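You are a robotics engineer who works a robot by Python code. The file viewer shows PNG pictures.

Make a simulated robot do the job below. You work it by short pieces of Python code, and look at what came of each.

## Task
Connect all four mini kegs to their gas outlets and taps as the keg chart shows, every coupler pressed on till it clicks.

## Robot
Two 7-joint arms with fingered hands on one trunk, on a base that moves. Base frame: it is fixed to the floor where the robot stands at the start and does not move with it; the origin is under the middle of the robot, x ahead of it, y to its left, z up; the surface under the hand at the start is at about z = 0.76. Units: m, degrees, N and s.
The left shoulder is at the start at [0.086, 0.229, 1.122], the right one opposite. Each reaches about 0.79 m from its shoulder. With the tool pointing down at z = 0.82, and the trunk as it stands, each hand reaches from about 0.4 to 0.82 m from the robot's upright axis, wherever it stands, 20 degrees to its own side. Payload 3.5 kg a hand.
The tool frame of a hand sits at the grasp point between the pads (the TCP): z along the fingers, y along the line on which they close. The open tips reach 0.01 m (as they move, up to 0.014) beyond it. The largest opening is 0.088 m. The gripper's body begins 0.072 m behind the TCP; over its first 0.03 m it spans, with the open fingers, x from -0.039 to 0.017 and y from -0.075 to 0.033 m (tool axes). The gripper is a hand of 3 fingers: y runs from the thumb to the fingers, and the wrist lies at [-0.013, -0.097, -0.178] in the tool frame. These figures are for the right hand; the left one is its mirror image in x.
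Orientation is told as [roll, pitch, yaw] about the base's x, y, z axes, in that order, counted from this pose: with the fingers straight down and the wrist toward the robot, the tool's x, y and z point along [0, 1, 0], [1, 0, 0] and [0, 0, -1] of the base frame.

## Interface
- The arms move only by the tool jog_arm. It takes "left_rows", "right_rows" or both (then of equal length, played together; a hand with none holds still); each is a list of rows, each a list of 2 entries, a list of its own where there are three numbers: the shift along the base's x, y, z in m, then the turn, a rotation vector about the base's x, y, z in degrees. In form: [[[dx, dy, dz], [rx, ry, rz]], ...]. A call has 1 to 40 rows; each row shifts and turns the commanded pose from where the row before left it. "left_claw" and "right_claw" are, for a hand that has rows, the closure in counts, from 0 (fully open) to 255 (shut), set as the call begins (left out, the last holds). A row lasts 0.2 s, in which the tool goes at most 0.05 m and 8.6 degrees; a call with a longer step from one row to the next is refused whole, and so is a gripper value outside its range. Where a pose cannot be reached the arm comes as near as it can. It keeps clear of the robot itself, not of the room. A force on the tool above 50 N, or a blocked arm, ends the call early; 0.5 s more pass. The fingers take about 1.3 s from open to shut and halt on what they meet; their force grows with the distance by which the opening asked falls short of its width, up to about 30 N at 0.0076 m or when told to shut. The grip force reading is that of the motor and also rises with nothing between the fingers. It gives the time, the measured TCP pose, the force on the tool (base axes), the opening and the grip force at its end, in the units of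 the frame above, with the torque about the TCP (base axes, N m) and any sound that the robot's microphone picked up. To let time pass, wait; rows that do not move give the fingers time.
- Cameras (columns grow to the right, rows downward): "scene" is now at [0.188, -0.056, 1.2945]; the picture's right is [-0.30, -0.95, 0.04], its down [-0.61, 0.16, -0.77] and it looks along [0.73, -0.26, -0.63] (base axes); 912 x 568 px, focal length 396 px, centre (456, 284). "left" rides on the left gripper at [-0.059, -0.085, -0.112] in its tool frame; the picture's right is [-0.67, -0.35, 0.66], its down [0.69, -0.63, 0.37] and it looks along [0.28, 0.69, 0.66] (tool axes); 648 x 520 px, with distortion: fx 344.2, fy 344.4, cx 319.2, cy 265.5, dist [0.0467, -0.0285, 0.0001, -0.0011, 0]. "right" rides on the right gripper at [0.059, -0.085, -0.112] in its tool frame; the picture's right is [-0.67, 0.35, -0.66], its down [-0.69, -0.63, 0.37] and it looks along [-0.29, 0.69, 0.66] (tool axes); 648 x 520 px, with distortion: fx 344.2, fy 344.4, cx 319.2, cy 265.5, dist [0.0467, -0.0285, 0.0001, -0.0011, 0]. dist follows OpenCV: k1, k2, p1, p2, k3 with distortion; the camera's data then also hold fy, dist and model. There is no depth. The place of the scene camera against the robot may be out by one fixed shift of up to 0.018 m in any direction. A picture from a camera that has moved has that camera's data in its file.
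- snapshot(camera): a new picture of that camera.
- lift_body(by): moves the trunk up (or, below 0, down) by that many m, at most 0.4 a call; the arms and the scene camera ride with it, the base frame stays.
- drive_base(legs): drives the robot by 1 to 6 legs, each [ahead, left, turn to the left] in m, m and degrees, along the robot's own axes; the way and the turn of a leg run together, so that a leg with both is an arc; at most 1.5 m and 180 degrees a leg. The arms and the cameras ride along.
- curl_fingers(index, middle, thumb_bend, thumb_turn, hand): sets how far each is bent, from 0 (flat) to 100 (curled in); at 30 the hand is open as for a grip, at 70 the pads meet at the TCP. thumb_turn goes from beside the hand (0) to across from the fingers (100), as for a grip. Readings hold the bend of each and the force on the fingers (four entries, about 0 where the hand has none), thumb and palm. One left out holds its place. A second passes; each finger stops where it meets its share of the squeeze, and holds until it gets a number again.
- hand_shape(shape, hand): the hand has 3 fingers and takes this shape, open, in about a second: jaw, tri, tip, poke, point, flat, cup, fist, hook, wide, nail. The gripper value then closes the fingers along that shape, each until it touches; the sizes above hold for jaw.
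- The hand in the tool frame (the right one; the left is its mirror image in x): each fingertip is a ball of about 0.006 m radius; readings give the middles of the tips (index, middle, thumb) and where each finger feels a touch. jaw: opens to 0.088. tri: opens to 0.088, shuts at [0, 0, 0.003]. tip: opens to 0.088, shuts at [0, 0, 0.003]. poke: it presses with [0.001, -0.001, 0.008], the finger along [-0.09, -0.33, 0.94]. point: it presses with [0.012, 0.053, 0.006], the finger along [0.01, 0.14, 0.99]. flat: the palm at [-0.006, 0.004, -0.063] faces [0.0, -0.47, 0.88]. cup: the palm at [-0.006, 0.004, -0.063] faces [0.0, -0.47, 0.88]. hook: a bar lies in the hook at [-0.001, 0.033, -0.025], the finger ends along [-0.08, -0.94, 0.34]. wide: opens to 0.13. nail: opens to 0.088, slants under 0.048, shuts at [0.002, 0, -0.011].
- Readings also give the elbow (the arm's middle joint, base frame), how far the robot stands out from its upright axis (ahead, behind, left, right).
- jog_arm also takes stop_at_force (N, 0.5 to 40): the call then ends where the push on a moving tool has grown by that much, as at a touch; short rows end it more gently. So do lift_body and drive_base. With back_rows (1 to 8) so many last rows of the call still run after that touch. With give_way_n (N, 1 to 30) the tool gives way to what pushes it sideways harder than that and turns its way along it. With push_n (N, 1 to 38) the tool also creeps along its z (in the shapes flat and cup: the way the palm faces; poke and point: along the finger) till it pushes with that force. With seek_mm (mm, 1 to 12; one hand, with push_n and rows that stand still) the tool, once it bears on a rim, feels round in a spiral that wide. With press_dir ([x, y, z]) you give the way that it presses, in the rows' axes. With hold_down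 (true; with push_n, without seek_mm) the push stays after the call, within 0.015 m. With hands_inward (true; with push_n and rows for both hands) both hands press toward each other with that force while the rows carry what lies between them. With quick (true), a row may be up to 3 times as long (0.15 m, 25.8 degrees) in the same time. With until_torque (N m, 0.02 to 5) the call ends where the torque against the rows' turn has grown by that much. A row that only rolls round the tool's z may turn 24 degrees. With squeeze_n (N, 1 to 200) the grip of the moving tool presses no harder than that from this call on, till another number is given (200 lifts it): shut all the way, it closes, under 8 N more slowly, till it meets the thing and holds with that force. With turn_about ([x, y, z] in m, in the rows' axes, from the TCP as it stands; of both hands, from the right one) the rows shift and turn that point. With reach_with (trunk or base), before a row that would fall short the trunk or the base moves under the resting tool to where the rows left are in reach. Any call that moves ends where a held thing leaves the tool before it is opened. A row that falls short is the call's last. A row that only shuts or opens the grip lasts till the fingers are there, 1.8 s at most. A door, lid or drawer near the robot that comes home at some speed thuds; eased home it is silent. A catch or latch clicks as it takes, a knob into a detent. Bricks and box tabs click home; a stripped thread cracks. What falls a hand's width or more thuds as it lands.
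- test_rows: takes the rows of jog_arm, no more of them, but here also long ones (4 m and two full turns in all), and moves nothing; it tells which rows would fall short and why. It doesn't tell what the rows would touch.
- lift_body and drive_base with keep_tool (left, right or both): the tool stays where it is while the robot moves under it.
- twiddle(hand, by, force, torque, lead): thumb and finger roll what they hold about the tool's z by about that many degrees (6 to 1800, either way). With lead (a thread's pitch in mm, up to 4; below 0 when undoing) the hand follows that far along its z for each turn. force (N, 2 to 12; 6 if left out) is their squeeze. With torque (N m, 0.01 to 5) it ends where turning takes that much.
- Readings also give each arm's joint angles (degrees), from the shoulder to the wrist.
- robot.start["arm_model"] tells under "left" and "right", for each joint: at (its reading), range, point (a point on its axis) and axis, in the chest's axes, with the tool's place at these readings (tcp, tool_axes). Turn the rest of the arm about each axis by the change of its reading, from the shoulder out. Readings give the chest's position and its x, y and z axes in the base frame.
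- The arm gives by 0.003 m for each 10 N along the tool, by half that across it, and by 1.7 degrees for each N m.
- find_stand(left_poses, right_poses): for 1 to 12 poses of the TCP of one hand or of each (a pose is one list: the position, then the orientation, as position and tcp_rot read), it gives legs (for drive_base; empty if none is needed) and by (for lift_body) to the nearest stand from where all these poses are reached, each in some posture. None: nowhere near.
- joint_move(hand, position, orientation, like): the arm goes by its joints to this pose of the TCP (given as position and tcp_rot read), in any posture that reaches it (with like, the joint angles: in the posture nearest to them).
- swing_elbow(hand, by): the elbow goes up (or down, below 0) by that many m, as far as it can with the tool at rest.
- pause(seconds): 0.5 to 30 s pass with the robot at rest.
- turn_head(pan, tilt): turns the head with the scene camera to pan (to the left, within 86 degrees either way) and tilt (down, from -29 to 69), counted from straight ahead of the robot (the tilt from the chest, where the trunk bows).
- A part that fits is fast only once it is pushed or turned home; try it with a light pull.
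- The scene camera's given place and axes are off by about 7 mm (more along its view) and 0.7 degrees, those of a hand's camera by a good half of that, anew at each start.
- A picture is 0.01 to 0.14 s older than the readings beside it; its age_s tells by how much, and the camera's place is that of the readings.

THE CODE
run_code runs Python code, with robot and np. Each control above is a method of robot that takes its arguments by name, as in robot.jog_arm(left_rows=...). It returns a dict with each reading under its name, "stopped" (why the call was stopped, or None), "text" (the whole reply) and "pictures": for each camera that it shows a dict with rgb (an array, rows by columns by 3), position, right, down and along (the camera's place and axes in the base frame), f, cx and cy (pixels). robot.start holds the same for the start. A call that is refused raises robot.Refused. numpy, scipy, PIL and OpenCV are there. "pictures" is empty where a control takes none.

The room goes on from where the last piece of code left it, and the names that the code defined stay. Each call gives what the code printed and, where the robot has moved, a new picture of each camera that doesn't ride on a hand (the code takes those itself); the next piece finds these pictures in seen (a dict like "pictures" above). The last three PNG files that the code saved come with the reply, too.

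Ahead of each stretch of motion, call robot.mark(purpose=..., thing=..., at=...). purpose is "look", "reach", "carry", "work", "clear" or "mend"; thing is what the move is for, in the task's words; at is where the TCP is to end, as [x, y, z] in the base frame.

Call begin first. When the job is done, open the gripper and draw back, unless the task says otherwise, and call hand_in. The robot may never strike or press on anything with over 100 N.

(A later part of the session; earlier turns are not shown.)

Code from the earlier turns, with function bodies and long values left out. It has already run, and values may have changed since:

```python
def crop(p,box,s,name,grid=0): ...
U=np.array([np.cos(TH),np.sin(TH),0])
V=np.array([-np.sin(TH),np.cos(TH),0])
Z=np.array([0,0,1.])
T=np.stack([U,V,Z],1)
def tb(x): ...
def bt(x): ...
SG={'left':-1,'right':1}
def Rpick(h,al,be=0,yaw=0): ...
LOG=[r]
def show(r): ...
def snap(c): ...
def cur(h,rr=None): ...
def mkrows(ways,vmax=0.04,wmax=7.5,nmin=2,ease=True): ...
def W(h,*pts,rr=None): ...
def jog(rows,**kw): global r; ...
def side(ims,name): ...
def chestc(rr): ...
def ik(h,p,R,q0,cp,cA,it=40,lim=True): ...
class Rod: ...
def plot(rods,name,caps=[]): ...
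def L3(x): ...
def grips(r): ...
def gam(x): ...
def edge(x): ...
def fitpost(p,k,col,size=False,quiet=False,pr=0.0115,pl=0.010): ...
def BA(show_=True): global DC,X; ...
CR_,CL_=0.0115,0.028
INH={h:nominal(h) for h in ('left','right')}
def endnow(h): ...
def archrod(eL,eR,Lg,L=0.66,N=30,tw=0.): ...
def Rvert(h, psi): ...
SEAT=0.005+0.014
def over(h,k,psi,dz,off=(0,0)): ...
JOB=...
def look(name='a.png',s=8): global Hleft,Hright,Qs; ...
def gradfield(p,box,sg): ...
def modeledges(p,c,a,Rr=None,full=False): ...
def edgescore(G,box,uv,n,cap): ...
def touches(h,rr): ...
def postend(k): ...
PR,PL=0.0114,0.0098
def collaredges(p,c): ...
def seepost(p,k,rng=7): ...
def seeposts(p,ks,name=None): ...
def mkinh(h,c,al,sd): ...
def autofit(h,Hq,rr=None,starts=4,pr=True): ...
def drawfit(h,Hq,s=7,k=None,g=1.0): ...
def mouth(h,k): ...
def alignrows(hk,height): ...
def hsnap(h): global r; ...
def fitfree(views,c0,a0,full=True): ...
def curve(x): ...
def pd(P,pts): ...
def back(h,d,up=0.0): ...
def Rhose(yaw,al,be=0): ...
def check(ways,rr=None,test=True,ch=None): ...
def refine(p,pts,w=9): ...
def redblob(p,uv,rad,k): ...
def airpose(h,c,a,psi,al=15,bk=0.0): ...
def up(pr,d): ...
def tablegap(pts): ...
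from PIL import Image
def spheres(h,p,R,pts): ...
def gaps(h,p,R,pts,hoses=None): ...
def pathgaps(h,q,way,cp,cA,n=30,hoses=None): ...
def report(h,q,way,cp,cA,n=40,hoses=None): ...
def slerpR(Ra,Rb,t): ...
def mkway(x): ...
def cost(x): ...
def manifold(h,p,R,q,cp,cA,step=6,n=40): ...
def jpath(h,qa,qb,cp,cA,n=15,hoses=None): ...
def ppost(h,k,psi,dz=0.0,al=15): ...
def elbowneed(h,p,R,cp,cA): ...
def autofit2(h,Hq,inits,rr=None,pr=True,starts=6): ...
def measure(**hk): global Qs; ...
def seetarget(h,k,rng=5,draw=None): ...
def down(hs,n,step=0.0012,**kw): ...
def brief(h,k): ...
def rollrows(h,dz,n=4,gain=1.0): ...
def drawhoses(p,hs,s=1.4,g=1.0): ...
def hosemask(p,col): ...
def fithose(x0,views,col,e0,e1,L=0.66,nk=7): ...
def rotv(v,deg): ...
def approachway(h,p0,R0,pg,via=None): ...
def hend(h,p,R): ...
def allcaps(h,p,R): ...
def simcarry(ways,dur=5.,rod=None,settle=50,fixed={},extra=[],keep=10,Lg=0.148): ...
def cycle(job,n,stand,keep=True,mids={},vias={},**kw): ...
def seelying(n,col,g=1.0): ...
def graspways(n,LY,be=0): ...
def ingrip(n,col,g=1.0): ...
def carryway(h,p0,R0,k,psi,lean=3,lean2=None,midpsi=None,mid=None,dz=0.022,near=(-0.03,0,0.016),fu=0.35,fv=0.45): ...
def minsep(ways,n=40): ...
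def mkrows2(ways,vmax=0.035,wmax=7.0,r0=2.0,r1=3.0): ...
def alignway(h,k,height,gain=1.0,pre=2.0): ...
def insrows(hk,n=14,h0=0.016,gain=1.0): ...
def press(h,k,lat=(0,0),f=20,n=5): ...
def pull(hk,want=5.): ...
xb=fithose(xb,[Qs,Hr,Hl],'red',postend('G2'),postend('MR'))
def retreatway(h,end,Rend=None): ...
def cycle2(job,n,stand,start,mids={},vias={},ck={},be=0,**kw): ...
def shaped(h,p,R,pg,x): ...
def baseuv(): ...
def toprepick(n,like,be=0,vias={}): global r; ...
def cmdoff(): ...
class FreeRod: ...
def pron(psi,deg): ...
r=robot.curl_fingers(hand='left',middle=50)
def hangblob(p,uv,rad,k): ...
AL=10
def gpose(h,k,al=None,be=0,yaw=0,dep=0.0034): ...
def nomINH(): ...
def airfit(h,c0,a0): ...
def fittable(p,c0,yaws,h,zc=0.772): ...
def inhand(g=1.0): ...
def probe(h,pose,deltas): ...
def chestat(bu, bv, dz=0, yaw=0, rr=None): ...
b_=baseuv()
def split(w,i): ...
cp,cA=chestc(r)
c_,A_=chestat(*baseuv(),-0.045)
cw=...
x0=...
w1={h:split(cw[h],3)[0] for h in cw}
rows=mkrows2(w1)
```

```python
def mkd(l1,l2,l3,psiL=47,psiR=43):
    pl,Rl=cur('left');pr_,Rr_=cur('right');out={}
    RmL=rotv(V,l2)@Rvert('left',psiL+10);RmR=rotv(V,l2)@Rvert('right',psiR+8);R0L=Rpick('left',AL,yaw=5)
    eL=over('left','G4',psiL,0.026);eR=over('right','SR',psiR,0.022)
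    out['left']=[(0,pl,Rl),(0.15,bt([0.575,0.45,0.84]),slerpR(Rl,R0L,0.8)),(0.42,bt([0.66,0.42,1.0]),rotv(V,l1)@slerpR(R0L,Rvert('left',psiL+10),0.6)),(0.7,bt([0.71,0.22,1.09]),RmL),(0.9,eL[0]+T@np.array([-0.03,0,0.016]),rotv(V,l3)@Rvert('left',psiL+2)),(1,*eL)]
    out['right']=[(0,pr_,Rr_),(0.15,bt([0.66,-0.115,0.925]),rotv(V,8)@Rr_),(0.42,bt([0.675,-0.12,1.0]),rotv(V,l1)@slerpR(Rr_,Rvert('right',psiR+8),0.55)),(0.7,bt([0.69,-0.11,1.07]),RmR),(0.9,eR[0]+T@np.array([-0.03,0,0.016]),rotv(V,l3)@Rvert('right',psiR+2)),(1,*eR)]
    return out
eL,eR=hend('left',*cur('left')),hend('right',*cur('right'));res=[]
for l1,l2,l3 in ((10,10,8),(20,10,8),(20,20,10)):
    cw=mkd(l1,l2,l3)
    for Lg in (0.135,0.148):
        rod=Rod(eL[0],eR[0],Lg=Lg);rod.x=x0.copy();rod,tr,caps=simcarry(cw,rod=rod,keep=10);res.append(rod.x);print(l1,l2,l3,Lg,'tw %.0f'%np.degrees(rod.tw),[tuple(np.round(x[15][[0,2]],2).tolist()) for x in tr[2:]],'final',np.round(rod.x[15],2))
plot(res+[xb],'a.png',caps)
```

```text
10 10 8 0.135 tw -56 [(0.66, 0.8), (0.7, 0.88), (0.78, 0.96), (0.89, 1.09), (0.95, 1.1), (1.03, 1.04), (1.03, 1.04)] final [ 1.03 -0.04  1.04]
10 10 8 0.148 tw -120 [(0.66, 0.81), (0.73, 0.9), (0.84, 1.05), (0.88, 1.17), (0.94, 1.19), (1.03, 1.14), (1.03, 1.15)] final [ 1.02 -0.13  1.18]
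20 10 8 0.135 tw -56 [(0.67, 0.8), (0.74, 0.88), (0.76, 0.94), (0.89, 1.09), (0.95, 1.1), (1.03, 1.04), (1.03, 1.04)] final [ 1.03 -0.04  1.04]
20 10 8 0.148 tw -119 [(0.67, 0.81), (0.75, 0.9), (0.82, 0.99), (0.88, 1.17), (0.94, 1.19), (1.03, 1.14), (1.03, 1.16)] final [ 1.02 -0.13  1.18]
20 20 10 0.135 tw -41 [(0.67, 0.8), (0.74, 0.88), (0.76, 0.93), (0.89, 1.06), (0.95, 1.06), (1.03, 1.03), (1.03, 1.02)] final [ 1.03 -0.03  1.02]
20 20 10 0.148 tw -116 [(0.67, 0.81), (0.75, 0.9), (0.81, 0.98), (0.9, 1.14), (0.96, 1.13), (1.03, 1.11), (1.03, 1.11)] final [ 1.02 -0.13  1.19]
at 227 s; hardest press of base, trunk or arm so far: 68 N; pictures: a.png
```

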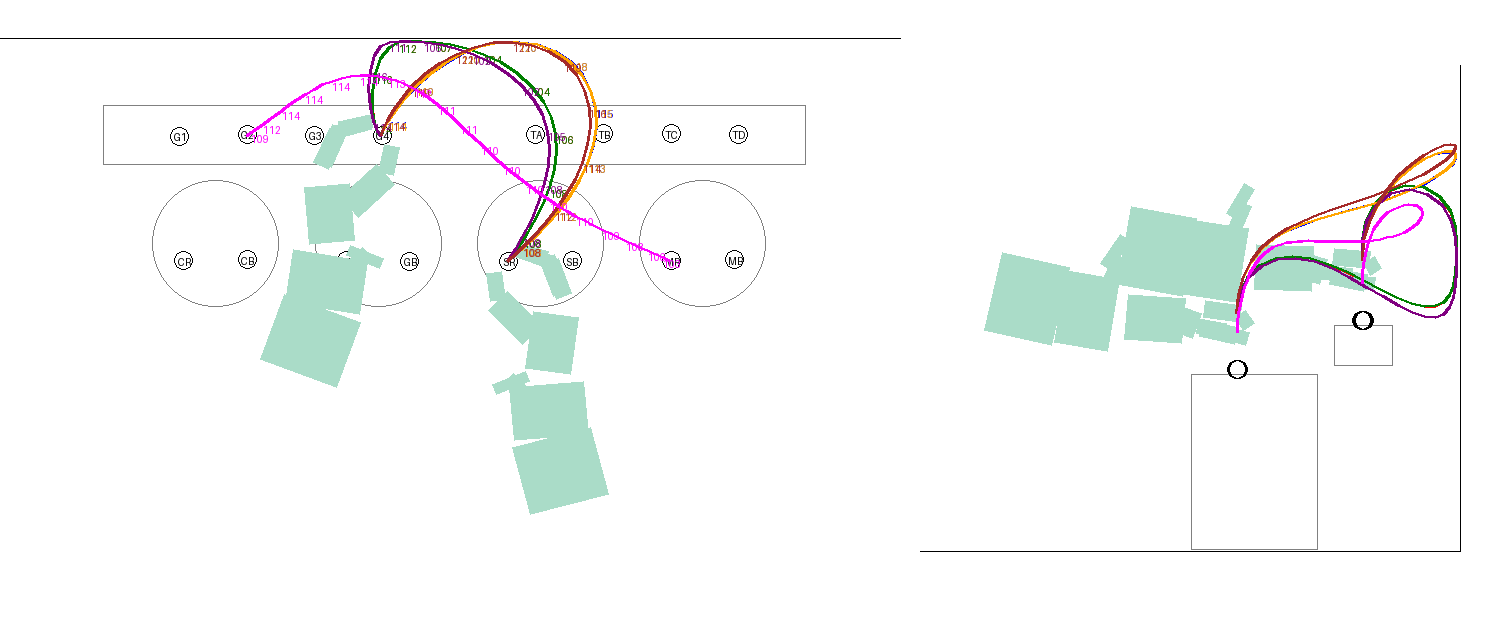

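```python
cw=mkd(11,3,8);cp,cA=chestc(r);ok=True
for Lg in (0.138,0.148):
    rod=Rod(eL[0],eR[0],Lg=Lg);rod.x=x0.copy();rod,tr,caps=simcarry(cw,rod=rod,keep=10);print([tuple(np.round(x[15][[0,2]],2).tolist()) for x in tr[2:]],'final',np.round(rod.x[15],2));ok&=rod.x[15][0]>0.95
w1={h:split(cw[h],3)[0] for h in cw}
for h in w1: report(h,np.array(r[h+'_joint angles']),w1[h],cp,cA)
g=pathgaps('right',np.array(r['right_joint angles']),w1['right'],cp,cA)[0]
rows=mkrows2(w1,r1=4);tx=robot.test_rows(**rows)['text'].split('\n')[0];print(len(rows['left_rows']),tx)
if ok and tx.startswith('every row') and g['rack'].min()>0.055:
    robot.mark(purpose='carry',thing='red gas line to GAS 4 and STOUT red post',at=L3(cw['left'][-1][1]))
    jog(rows);show(r)
    st_=r['stands out'][3]
    if st_<0.54:
        r=robot.lift_body(by=-0.045,keep_tool='both');LOG.append(r);show(r);grips(r);inhand()
```

```text
[(0.66, 0.81), (0.71, 0.88), (0.79, 0.97), (0.88, 1.13), (0.94, 1.16), (1.03, 1.07), (1.03, 1.07)] final [ 1.03 -0.06  1.07]
[(0.66, 0.81), (0.73, 0.9), (0.84, 1.06), (0.87, 1.19), (0.91, 1.24), (1.02, 1.18), (1.02, 1.17)] final [ 1.02 -0.13  1.18]
left end q [ 43.  65. -43. 123.  17. -50. 169.] err 0.000 limit margin [ 98.  48.  55.  21.  83. 112.   3.] {'table': '0.124@0.00', 'handtable': '-0.000@0.00', 'rack': '1.000@0.00', 'keg': '0.105@0.87', 'mani': '0.190@1.00', 'hose': '0.084@0.97'}
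right end q [ 20.  27.  -6. 127.  34. -69. 118.] err 0.000 limit margin [ 71.  50. 118.  16. 129.  91.  54.] {'table': '0.094@0.00', 'handtable': '0.109@0.00', 'rack': '0.074@0.41', 'keg': '0.063@0.44', 'mani': '0.205@1.00', 'hose': '0.115@1.00'}
21 every row is in reach
t 232.6 stopped None
left uvz [0.7083 0.221  1.0891] rot [-77.2, 2.4, 15.3] F [ 0.3 -0.  -1.3] open 0.0161 grip 21.6 elbow [0.331 0.545 1.051] q [33.0, 55.0, -29.0, 122.6, 24.4, -51.2, 150.8]
right uvz [ 0.689  -0.1122  1.0695] rot [74.7, 1.8, -56.5] F [-0.8  1.2  0. ] open 0.0159 grip 22.4 elbow [ 0.287 -0.294  0.95 ] q [19.3, 29.9, -7.5, 127.4, 32.8, -66.6, 120.8]
   left joints allow a turn about the tool's z of: [330.0, -50.0]
   right joints allow a turn about the tool's z of: [50.0, -320.0]
   trunk travel left (down, up): [-0.274, 0.18]
   robot x, y, heading: [0.1597, 0.0372, -17.5]
   stands out: [0.594, 0.257, 0.522, 0.463]
   chest position: [0.1706, 0.013, 1.2013]
   hardest press of base, trunk or arm so far: 68 N
   stops so far: 3
t 234.2 stopped None
left uvz [0.7085 0.2209 1.0896] rot [-77.2, 2.4, 15.3] F [ 1.4  0.5 -0.2] open 0.0161 grip 22.0 elbow [0.356 0.554 1.028] q [39.1, 59.5, -24.9, 128.2, 34.2, -59.4, 153.0]
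right uvz [ 0.6889 -0.1106  1.0712] rot [74.9, 1.9, -56.3] F [-0.5 -0.6 -1.1] open 0.0156 grip 22.3 elbow [ 0.328 -0.306  0.917] q [26.8, 33.1, -4.3, 133.4, 40.7, -79.0, 127.7]
   trunk travel left (down, up): [-0.229, 0.225]
   robot x, y, heading: [0.1597, 0.0372, -17.5]
   stands out: [0.595, 0.257, 0.531, 0.472]
   chest position: [0.1848, 0.0088, 1.1528]
   hardest press of base, trunk or arm so far: 68 N
   stops so far: 3
left open 0.0161 ff [13.8, 6.2, 0.0, 0.0, 19.9, 0.1] tips [[-0.0023, 0.0111, 0.0028], [0.0096, 0.0131, 0.0035], [0.0008, -0.0152, 0.0013]] touch [[-0.0029, 0.01, 0.0031], [0.0091, 0.0105, 0.0037], [0.0011, -0.0126, 0.0022]]
right open 0.0156 ff [13.2, 4.9, 0.0, 0.0, 19.5, 0.1] tips [[0.0024, 0.0132, 0.0013], [-0.0116, 0.0142, 0.0031], [-0.0023, -0.0142, 0.0019]] touch [[0.0018, 0.0113, 0.0011], [-0.0111, 0.0111, 0.0015], [-0.0024, -0.0106, 0.0011]]
left settled - reading mm [ 0.3 -0.6 -0.4] deg 0.06
  score 138.8 [ 4.4 -1.1  3. ] alpha 6.1 side -2.2 tilt [ 3.8 -5.5] scale 0.996
  score 139.0 [ 4.8 -1.   2.4] alpha 0.4 side -0.8 tilt [ 8.  -9.5] scale 0.998
  score 139.0 [ 3.8 -1.   2.9] alpha 7.5 side -3.8 tilt [ 1.7 -5.1] scale 0.996
right settled - reading mm [ 0.5 -1.  -2.2] deg 0.12
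  score 147.4 [-5.   0.6 -2.5] alpha 8.6 side -0.7 tilt [4.9 4.4] scale 0.996
  score 147.5 [-5.   0.6 -2.5] alpha 8.7 side -0.8 tilt [4.7 4.4] scale 0.996
  score 147.5 [-5.1  0.6 -2.4] alpha 8.7 side -0.7 tilt [4.8 4.4] scale 0.996
at 234 s; hardest press of base, trunk or arm so far: 68 N; pictures: scene, a.png
```

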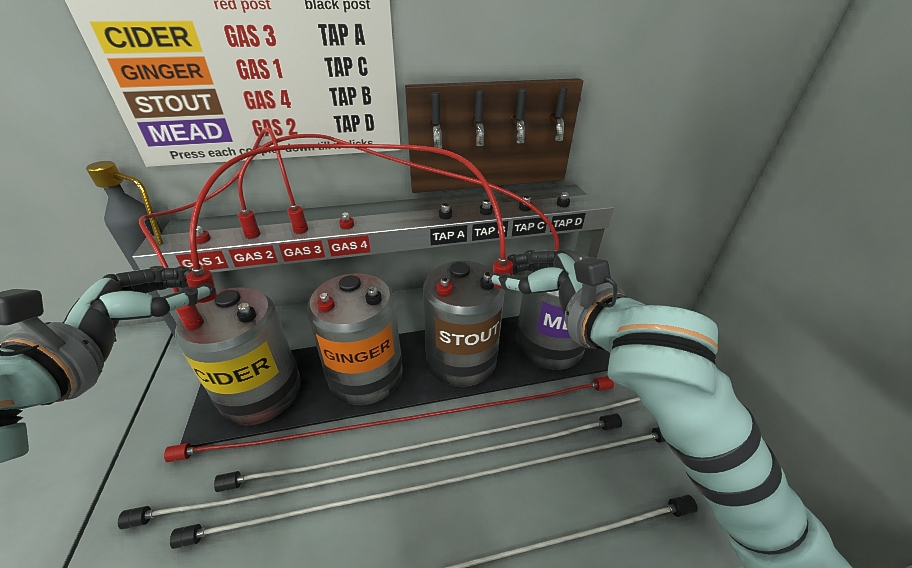

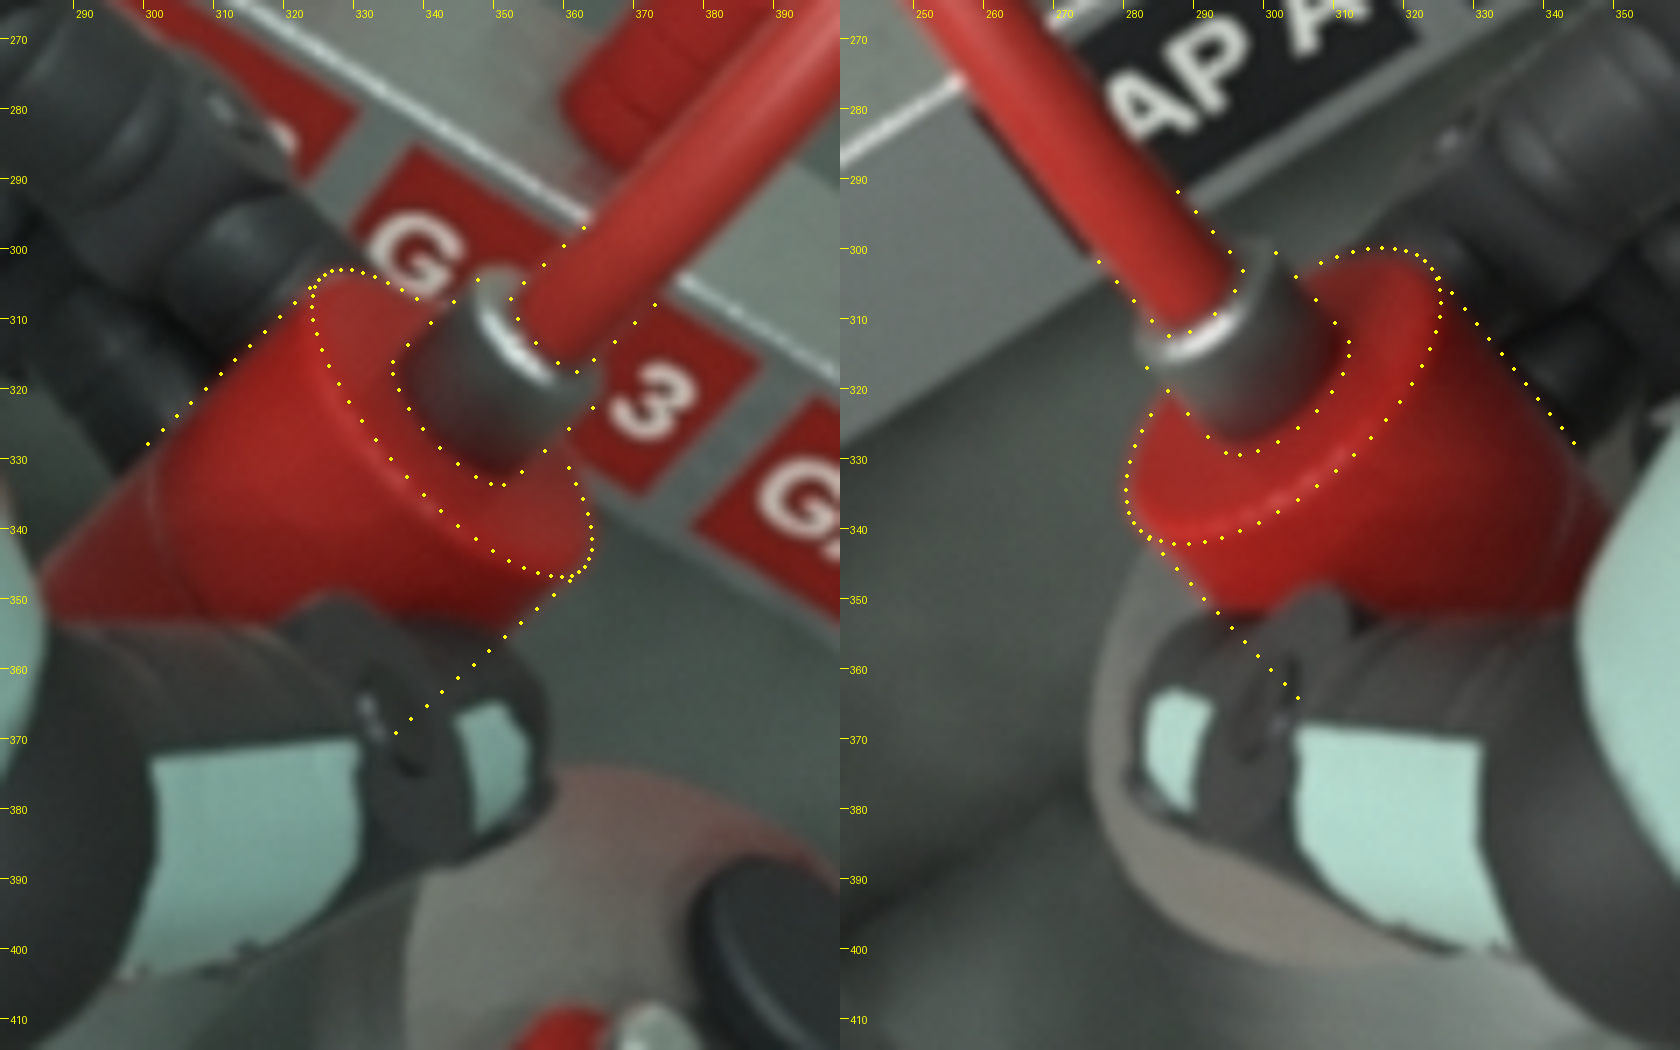

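```python
INH['left']=mkinh('left',[4.4,-1,2.7],8,-1);INH['right']=mkinh('right',[-4.5,0.6,-2.2],11,0)
eL_=over('left','G4',47,0.026);eR_=over('right','SR',43,0.024)
w2={'left':W('left',(0.68,eL_[0]+T@np.array([-0.035,0,0.016]),rotv(V,5)@Rvert('left',49)),(1,*eL_)),'right':W('right',(0.68,eR_[0]+T@np.array([-0.03,0,0.018]),rotv(V,5)@Rvert('right',45)),(1,*eR_))}
cp,cA=chestc(r)
for h in w2: report(h,np.array(r[h+'_joint angles']),w2[h],cp,cA)
rows=mkrows2(w2,vmax=0.035,r1=4);tx=robot.test_rows(**rows)['text'].split('\n')[0];print(len(rows['left_rows']),tx)
if tx.startswith('every row'):
    jog(rows,squeeze_n=13);show(r);grips(r);measure(left='G4',right='SR');cmdoff()
```

```text
left end q [ 73.  18. -39.  56.   0. -40. 158.] err 0.000 limit margin [ 97.  41. 108.  16. 130. 101.  14.] {'table': '0.156@0.21', 'handtable': '0.268@1.00', 'rack': '1.000@0.00', 'keg': '0.063@1.00', 'mani': '0.034@1.00', 'hose': '0.007@1.00'}
right end q [ 36.  20. -16. 105.   6. -57. 131.] err 0.000 limit margin [ 93.  43. 131.  11. 123.  85.  41.] {'table': '0.039@1.00', 'handtable': '0.216@1.00', 'rack': '0.072@0.00', 'keg': '0.030@1.00', 'mani': '0.084@1.00', 'hose': '0.079@1.00'}
12 every row is in reach
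t 237.4 stopped None
left uvz [0.9434 0.0827 1.0591] rot [-81.4, 1.1, 26.1] F [-0.9 -1.8 -1. ] open 0.0157 grip 12.7 elbow [0.494 0.315 1.042] q [71.3, 14.9, -32.4, 55.5, -2.0, -38.8, 151.8]
right uvz [ 0.8027 -0.0608  1.0099] rot [78.9, 0.0, -64.9] F [0.1 0.7 0.3] open 0.0167 grip 13.1 elbow [ 0.367 -0.218  0.902] q [35.1, 17.0, -13.9, 105.1, 6.5, -57.4, 127.5]
   left joints allow a turn about the tool's z of: [10.0, -60.0]
   right joints allow a turn about the tool's z of: [80.0, -310.0]
   trunk travel left (down, up): [-0.229, 0.225]
   robot x, y, heading: [0.1597, 0.0372, -17.5]
   stands out: [0.826, 0.257, 0.294, 0.378]
   chest position: [0.1865, 0.0074, 1.1534]
   hardest press of base, trunk or arm so far: 68 N
   stops so far: 3
left open 0.0157 ff [8.5, 3.0, 0.0, 0.0, 11.4, 0.0] tips [[-0.0044, 0.0134, 0.0048], [0.0104, 0.0139, 0.0036], [0.0004, -0.0163, 0.0014]] touch [[-0.0051, 0.0096, 0.0023], [0.0102, 0.0109, 0.0047], [-0.0011, -0.0121, 0.0032]]
right open 0.0167 ff [6.3, 3.5, 0.0, 0.1, 10.3, 0.0] tips [[0.0057, 0.0134, 0.0024], [-0.0105, 0.0154, 0.0034], [-0.0007, -0.0129, 0.0023]] touch [[0.0057, 0.0101, 0.0009], [-0.0096, 0.0113, 0.0002], [-0.0018, -0.0083, 0.0011]]
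left settled - reading mm [1.5 1.5 0.1] deg 0.28
  score 159.6 [ 3.1 -0.7  2.5] alpha 8.5 side -2.9 tilt [-1.2 -1.2] scale 0.996
  score 159.4 [ 3.  -0.8  2.3] alpha 8.5 side -3.0 tilt [-1.3 -1.2] scale 0.996
  score 159.5 [ 3.1 -0.8  2.4] alpha 8.4 side -2.9 tilt [-1.2 -1.2] scale 0.996
left G4 mouth - collar top, mm [ 4.8  6.1 20.8]
right settled - reading mm [ 1.1  1.3 -0.5] deg 0.21
  score 99.7 [-6.1  4.8 -8.6] alpha 6.7 side -3.8 tilt [0.7 5.7] scale 1.008
  score 102.1 [-14.    2.4  -1.4] alpha 17.4 side -6.5 tilt [-9.   0.4] scale 1.012
  score 121.3 [-3.6  1.5  3.2] alpha -11.2 side 15.8 tilt [26.   2.8] scale 1.044
right SR mouth - collar top, mm [-1.5  4.3 26.7]
left aim - actual mm [-5.  -6.1  6.9]
right aim - actual mm [-2.9  1.7 -1.1]
at 242 s; hardest press of base, trunk or arm so far: 68 N; pictures: scene, a.png, b.png
```

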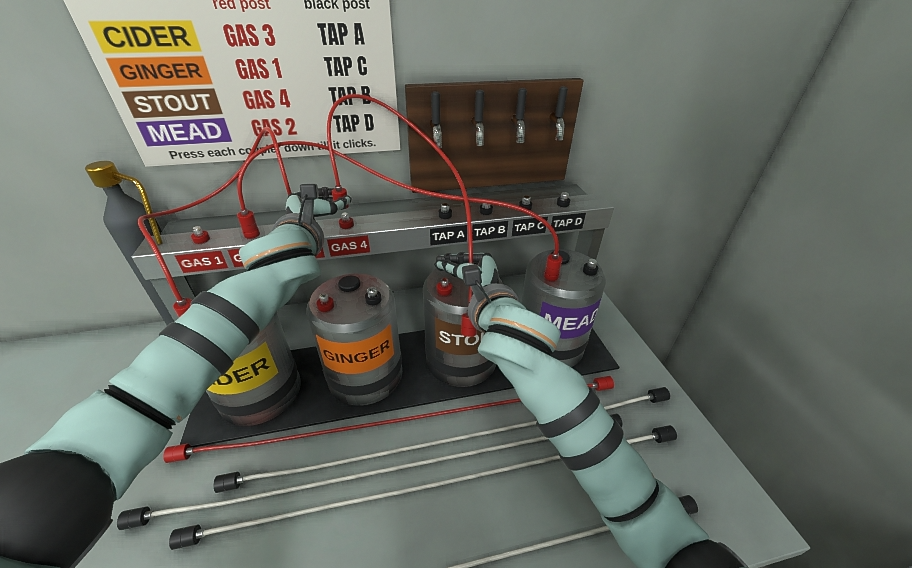

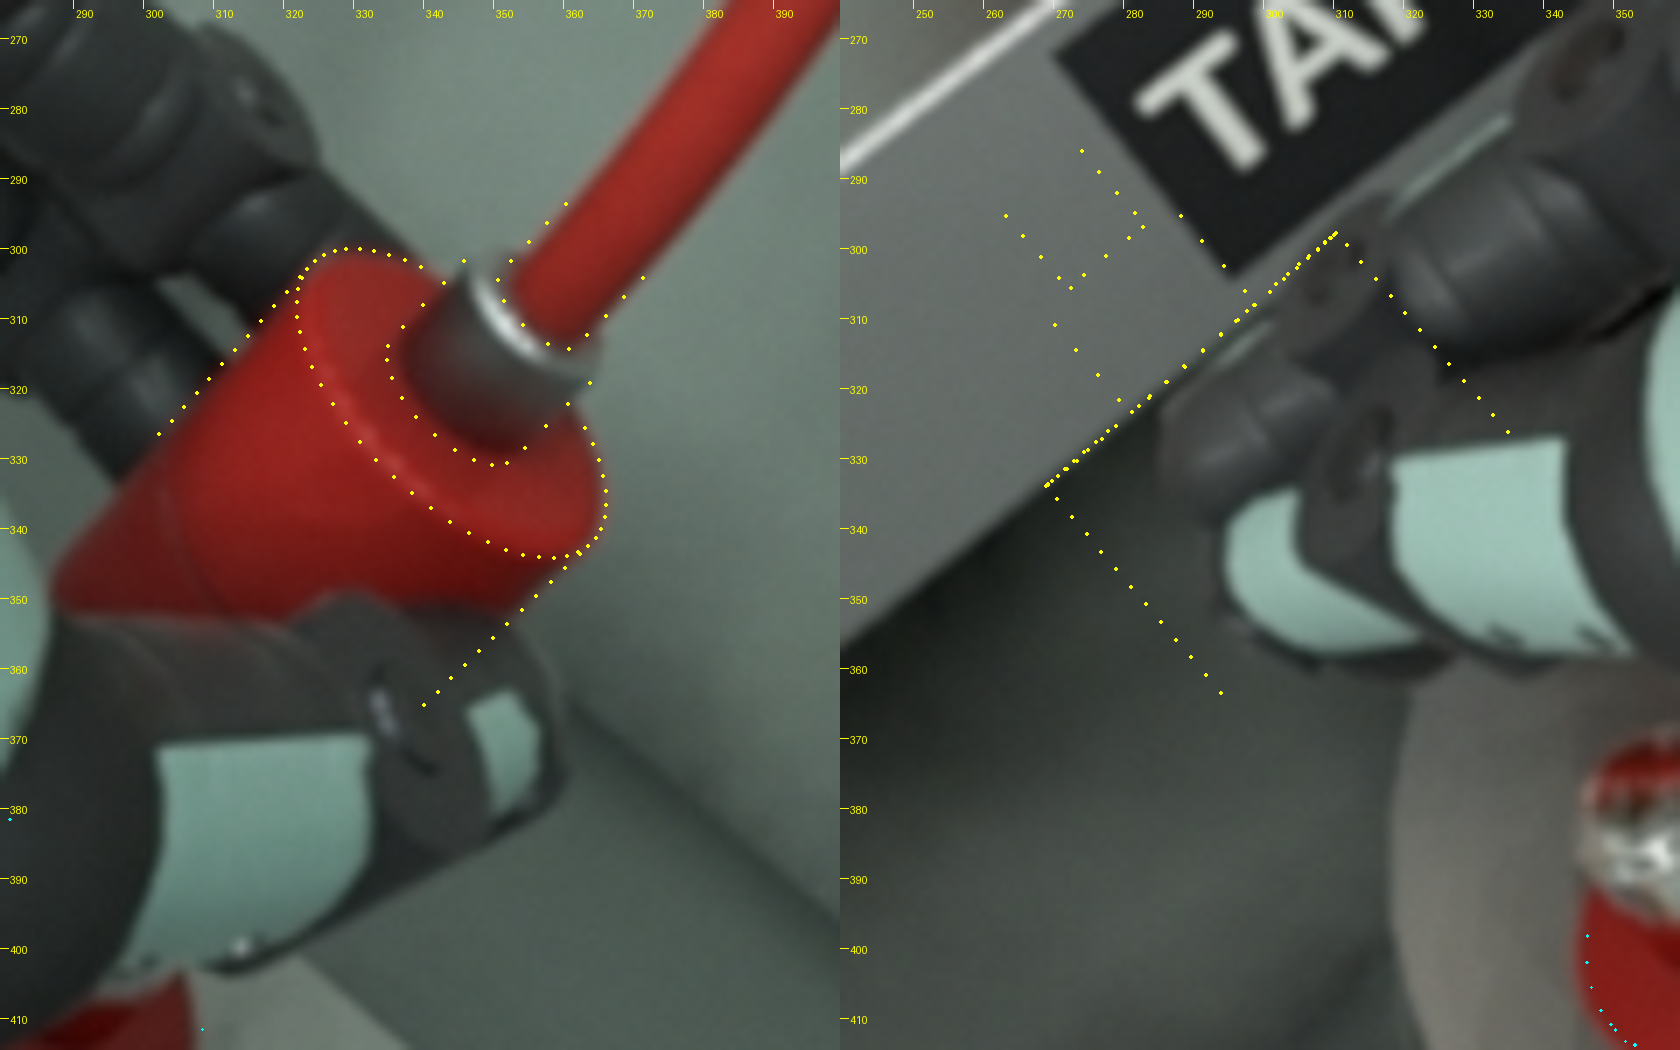

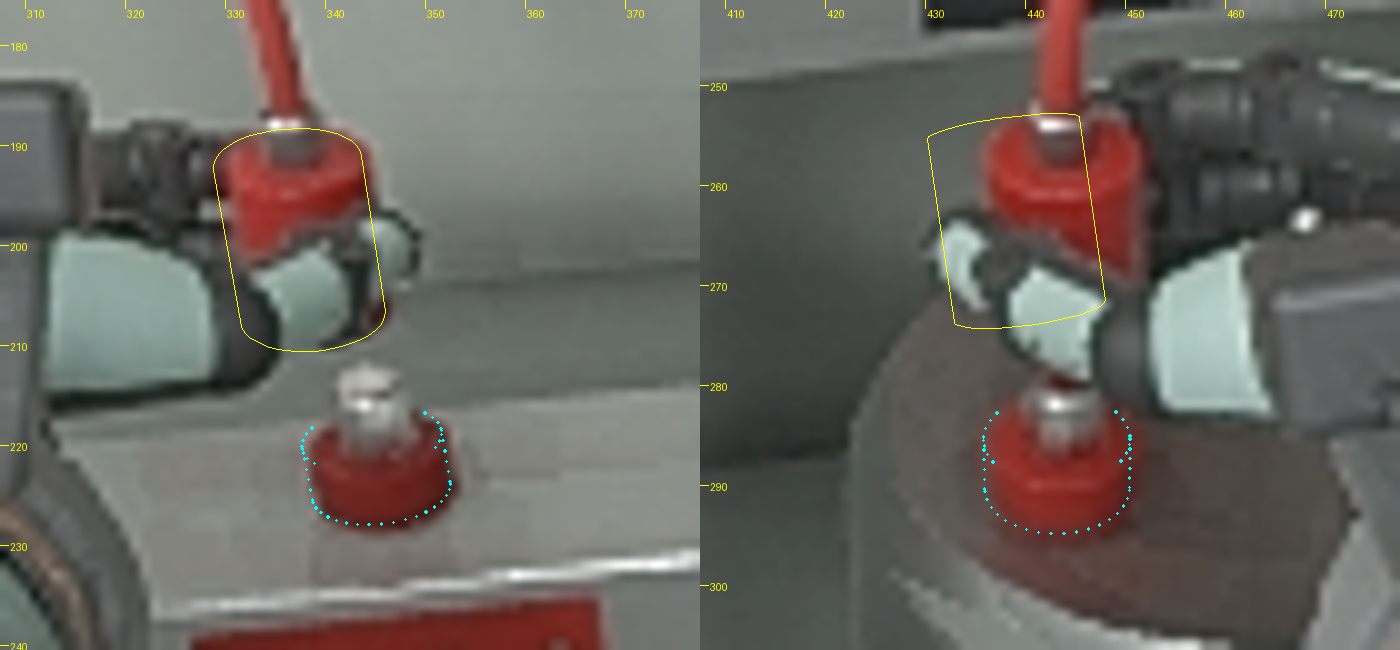

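```python
Qs=snap('scene');Hl=hsnap('left');Hr=hsnap('right')
crop((255*(Qs['rgb']/255.)**0.8).astype(np.uint8),(280,80,580,380),4,'a.png',20)
side([Image.fromarray(Hl['rgb']).resize((907,728),Image.BICUBIC),Image.fromarray(Hr['rgb']).resize((907,728),Image.BICUBIC)],'b.png')
mouth('left','G4');cmdoff()
```

```text
left settled - reading mm [-3.7 -3.2  4.1] deg 0.91
right settled - reading mm [0.1 0.  0. ] deg 0.00
left G4 mouth - collar top, mm [ 1.2  2.8 24.9]
left aim - actual mm [-1.7 -2.6  2.7]
right aim - actual mm [-3.   1.7 -1.1]
at 247 s; hardest press of base, trunk or arm so far: 68 N; pictures: scene, a.png, b.png
```

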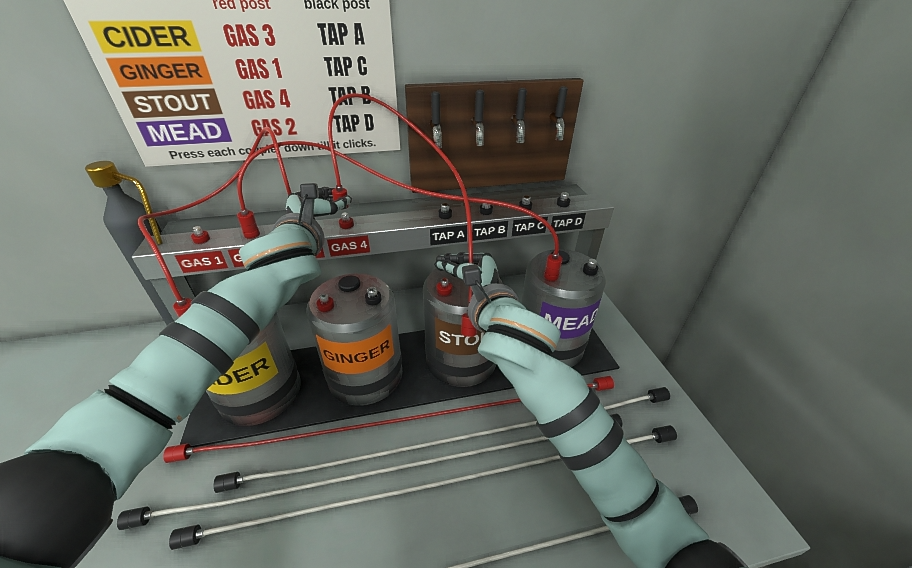

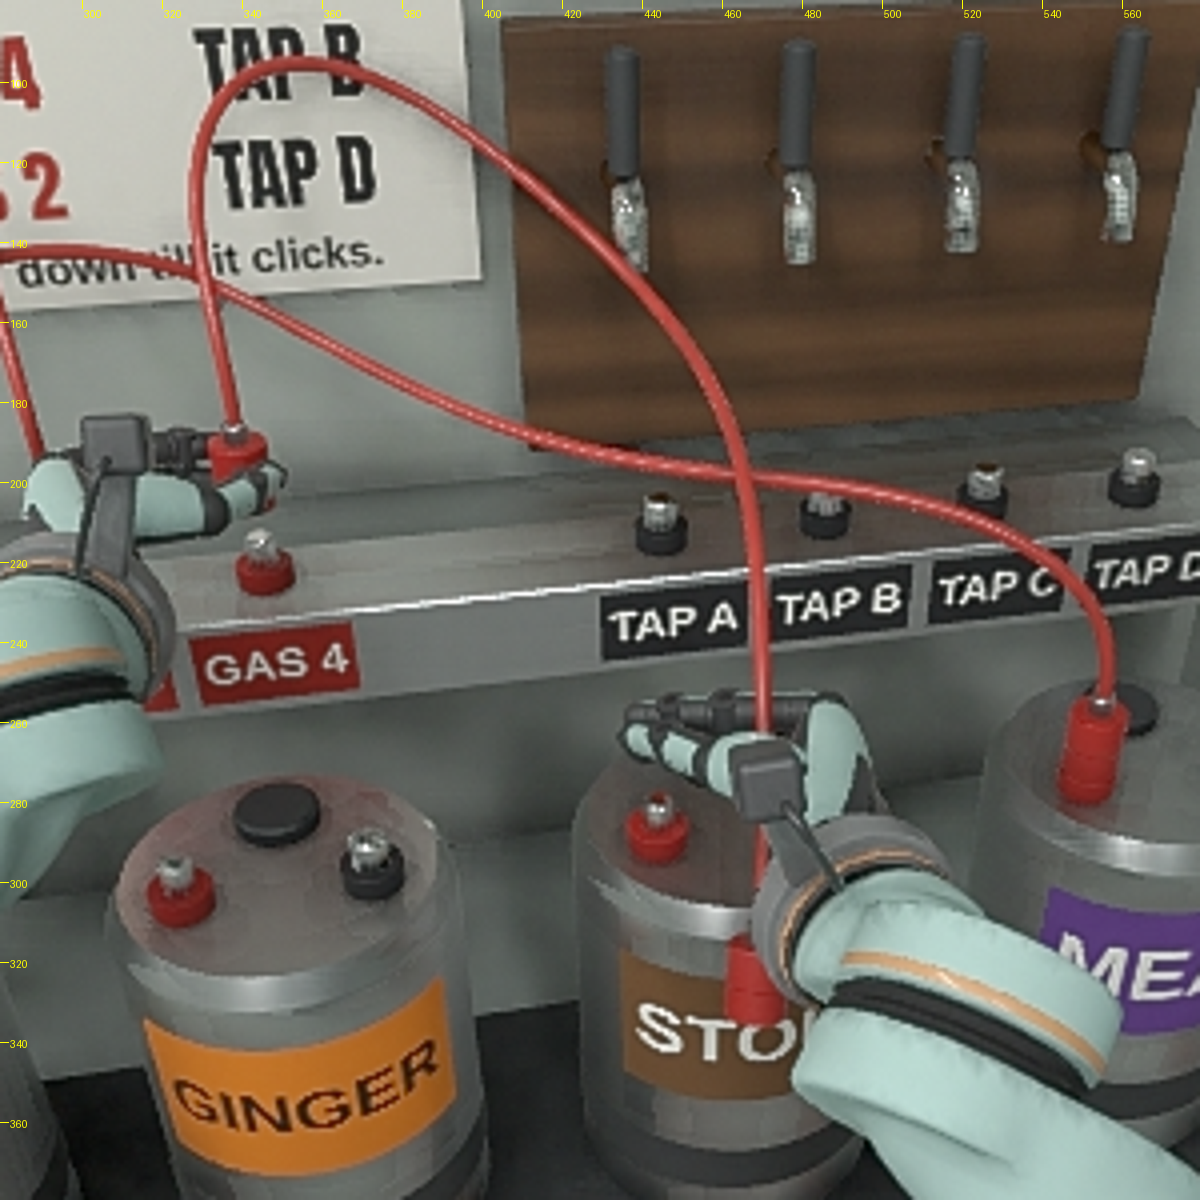

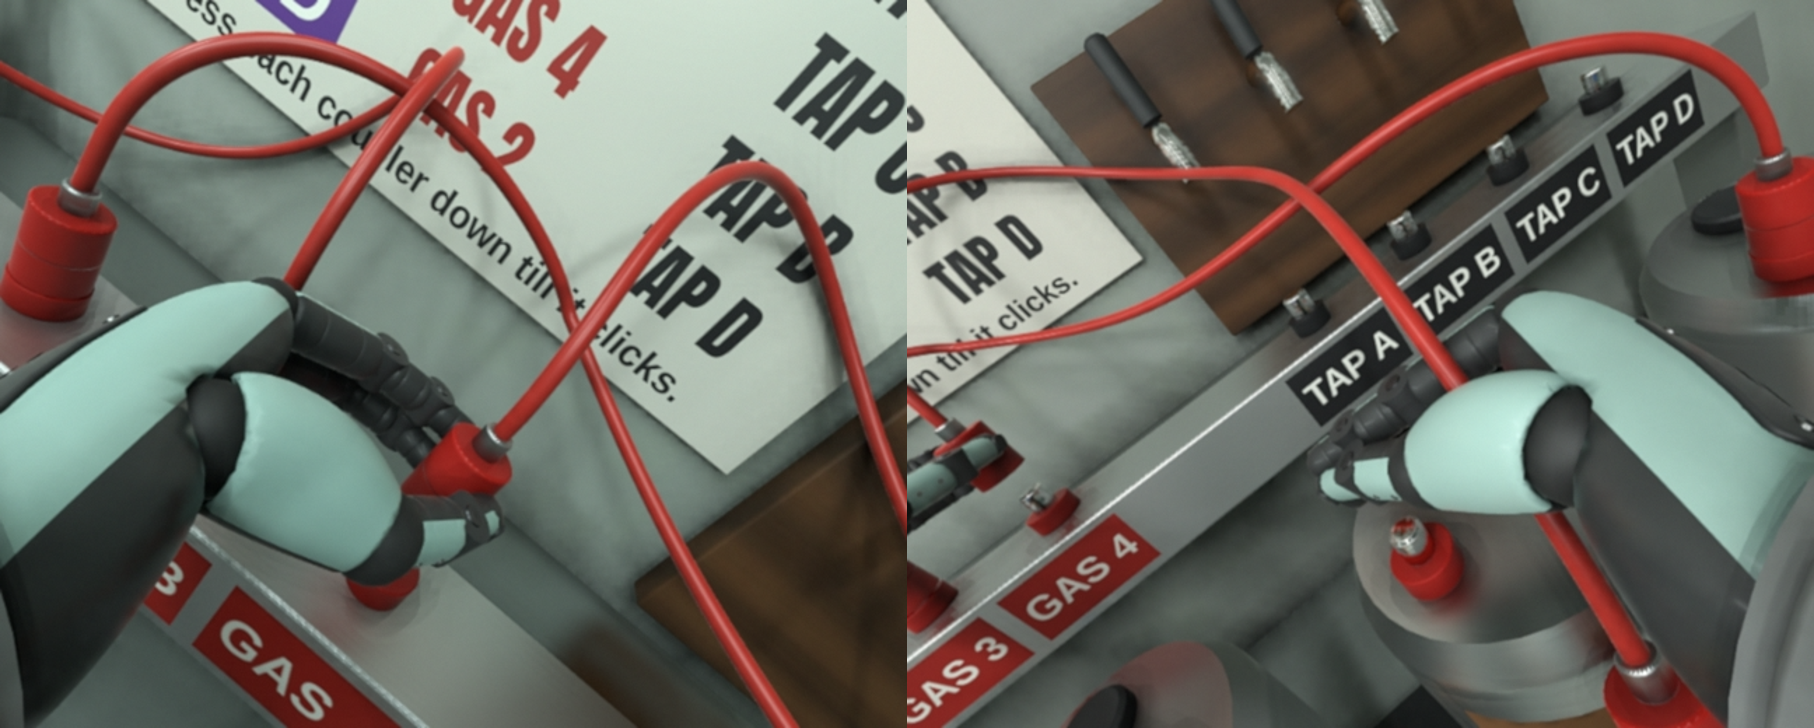

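```python
import inspect, time
names=[k for k,v in globals().items() if inspect.isfunction(v)]
import dis
print(CR_,CL_,PL,SEAT,AL,SG)
Qs=snap('scene');Hl=hsnap('left');Hr=hsnap('right')
Image.fromarray(Qs['rgb']).resize((1824,1136),Image.BICUBIC).save('a.png')
side([Image.fromarray(Hl['rgb']).resize((972,780)),Image.fromarray(Hr['rgb']).resize((972,780))],'b.png')
cmdoff()
```

```text
0.0115 0.028 0.0098 0.019 10 {'left': -1, 'right': 1}
left settled - reading mm [ 0.6 -1.  -0.1] deg 0.03
right settled - reading mm [-0.  0. -0.] deg 0.00
left aim - actual mm [-2.1 -2.2  2.8]
right aim - actual mm [-3.   1.7 -1.1]
at 251 s; hardest press of base, trunk or arm so far: 68 N; pictures: scene, a.png, b.png
```

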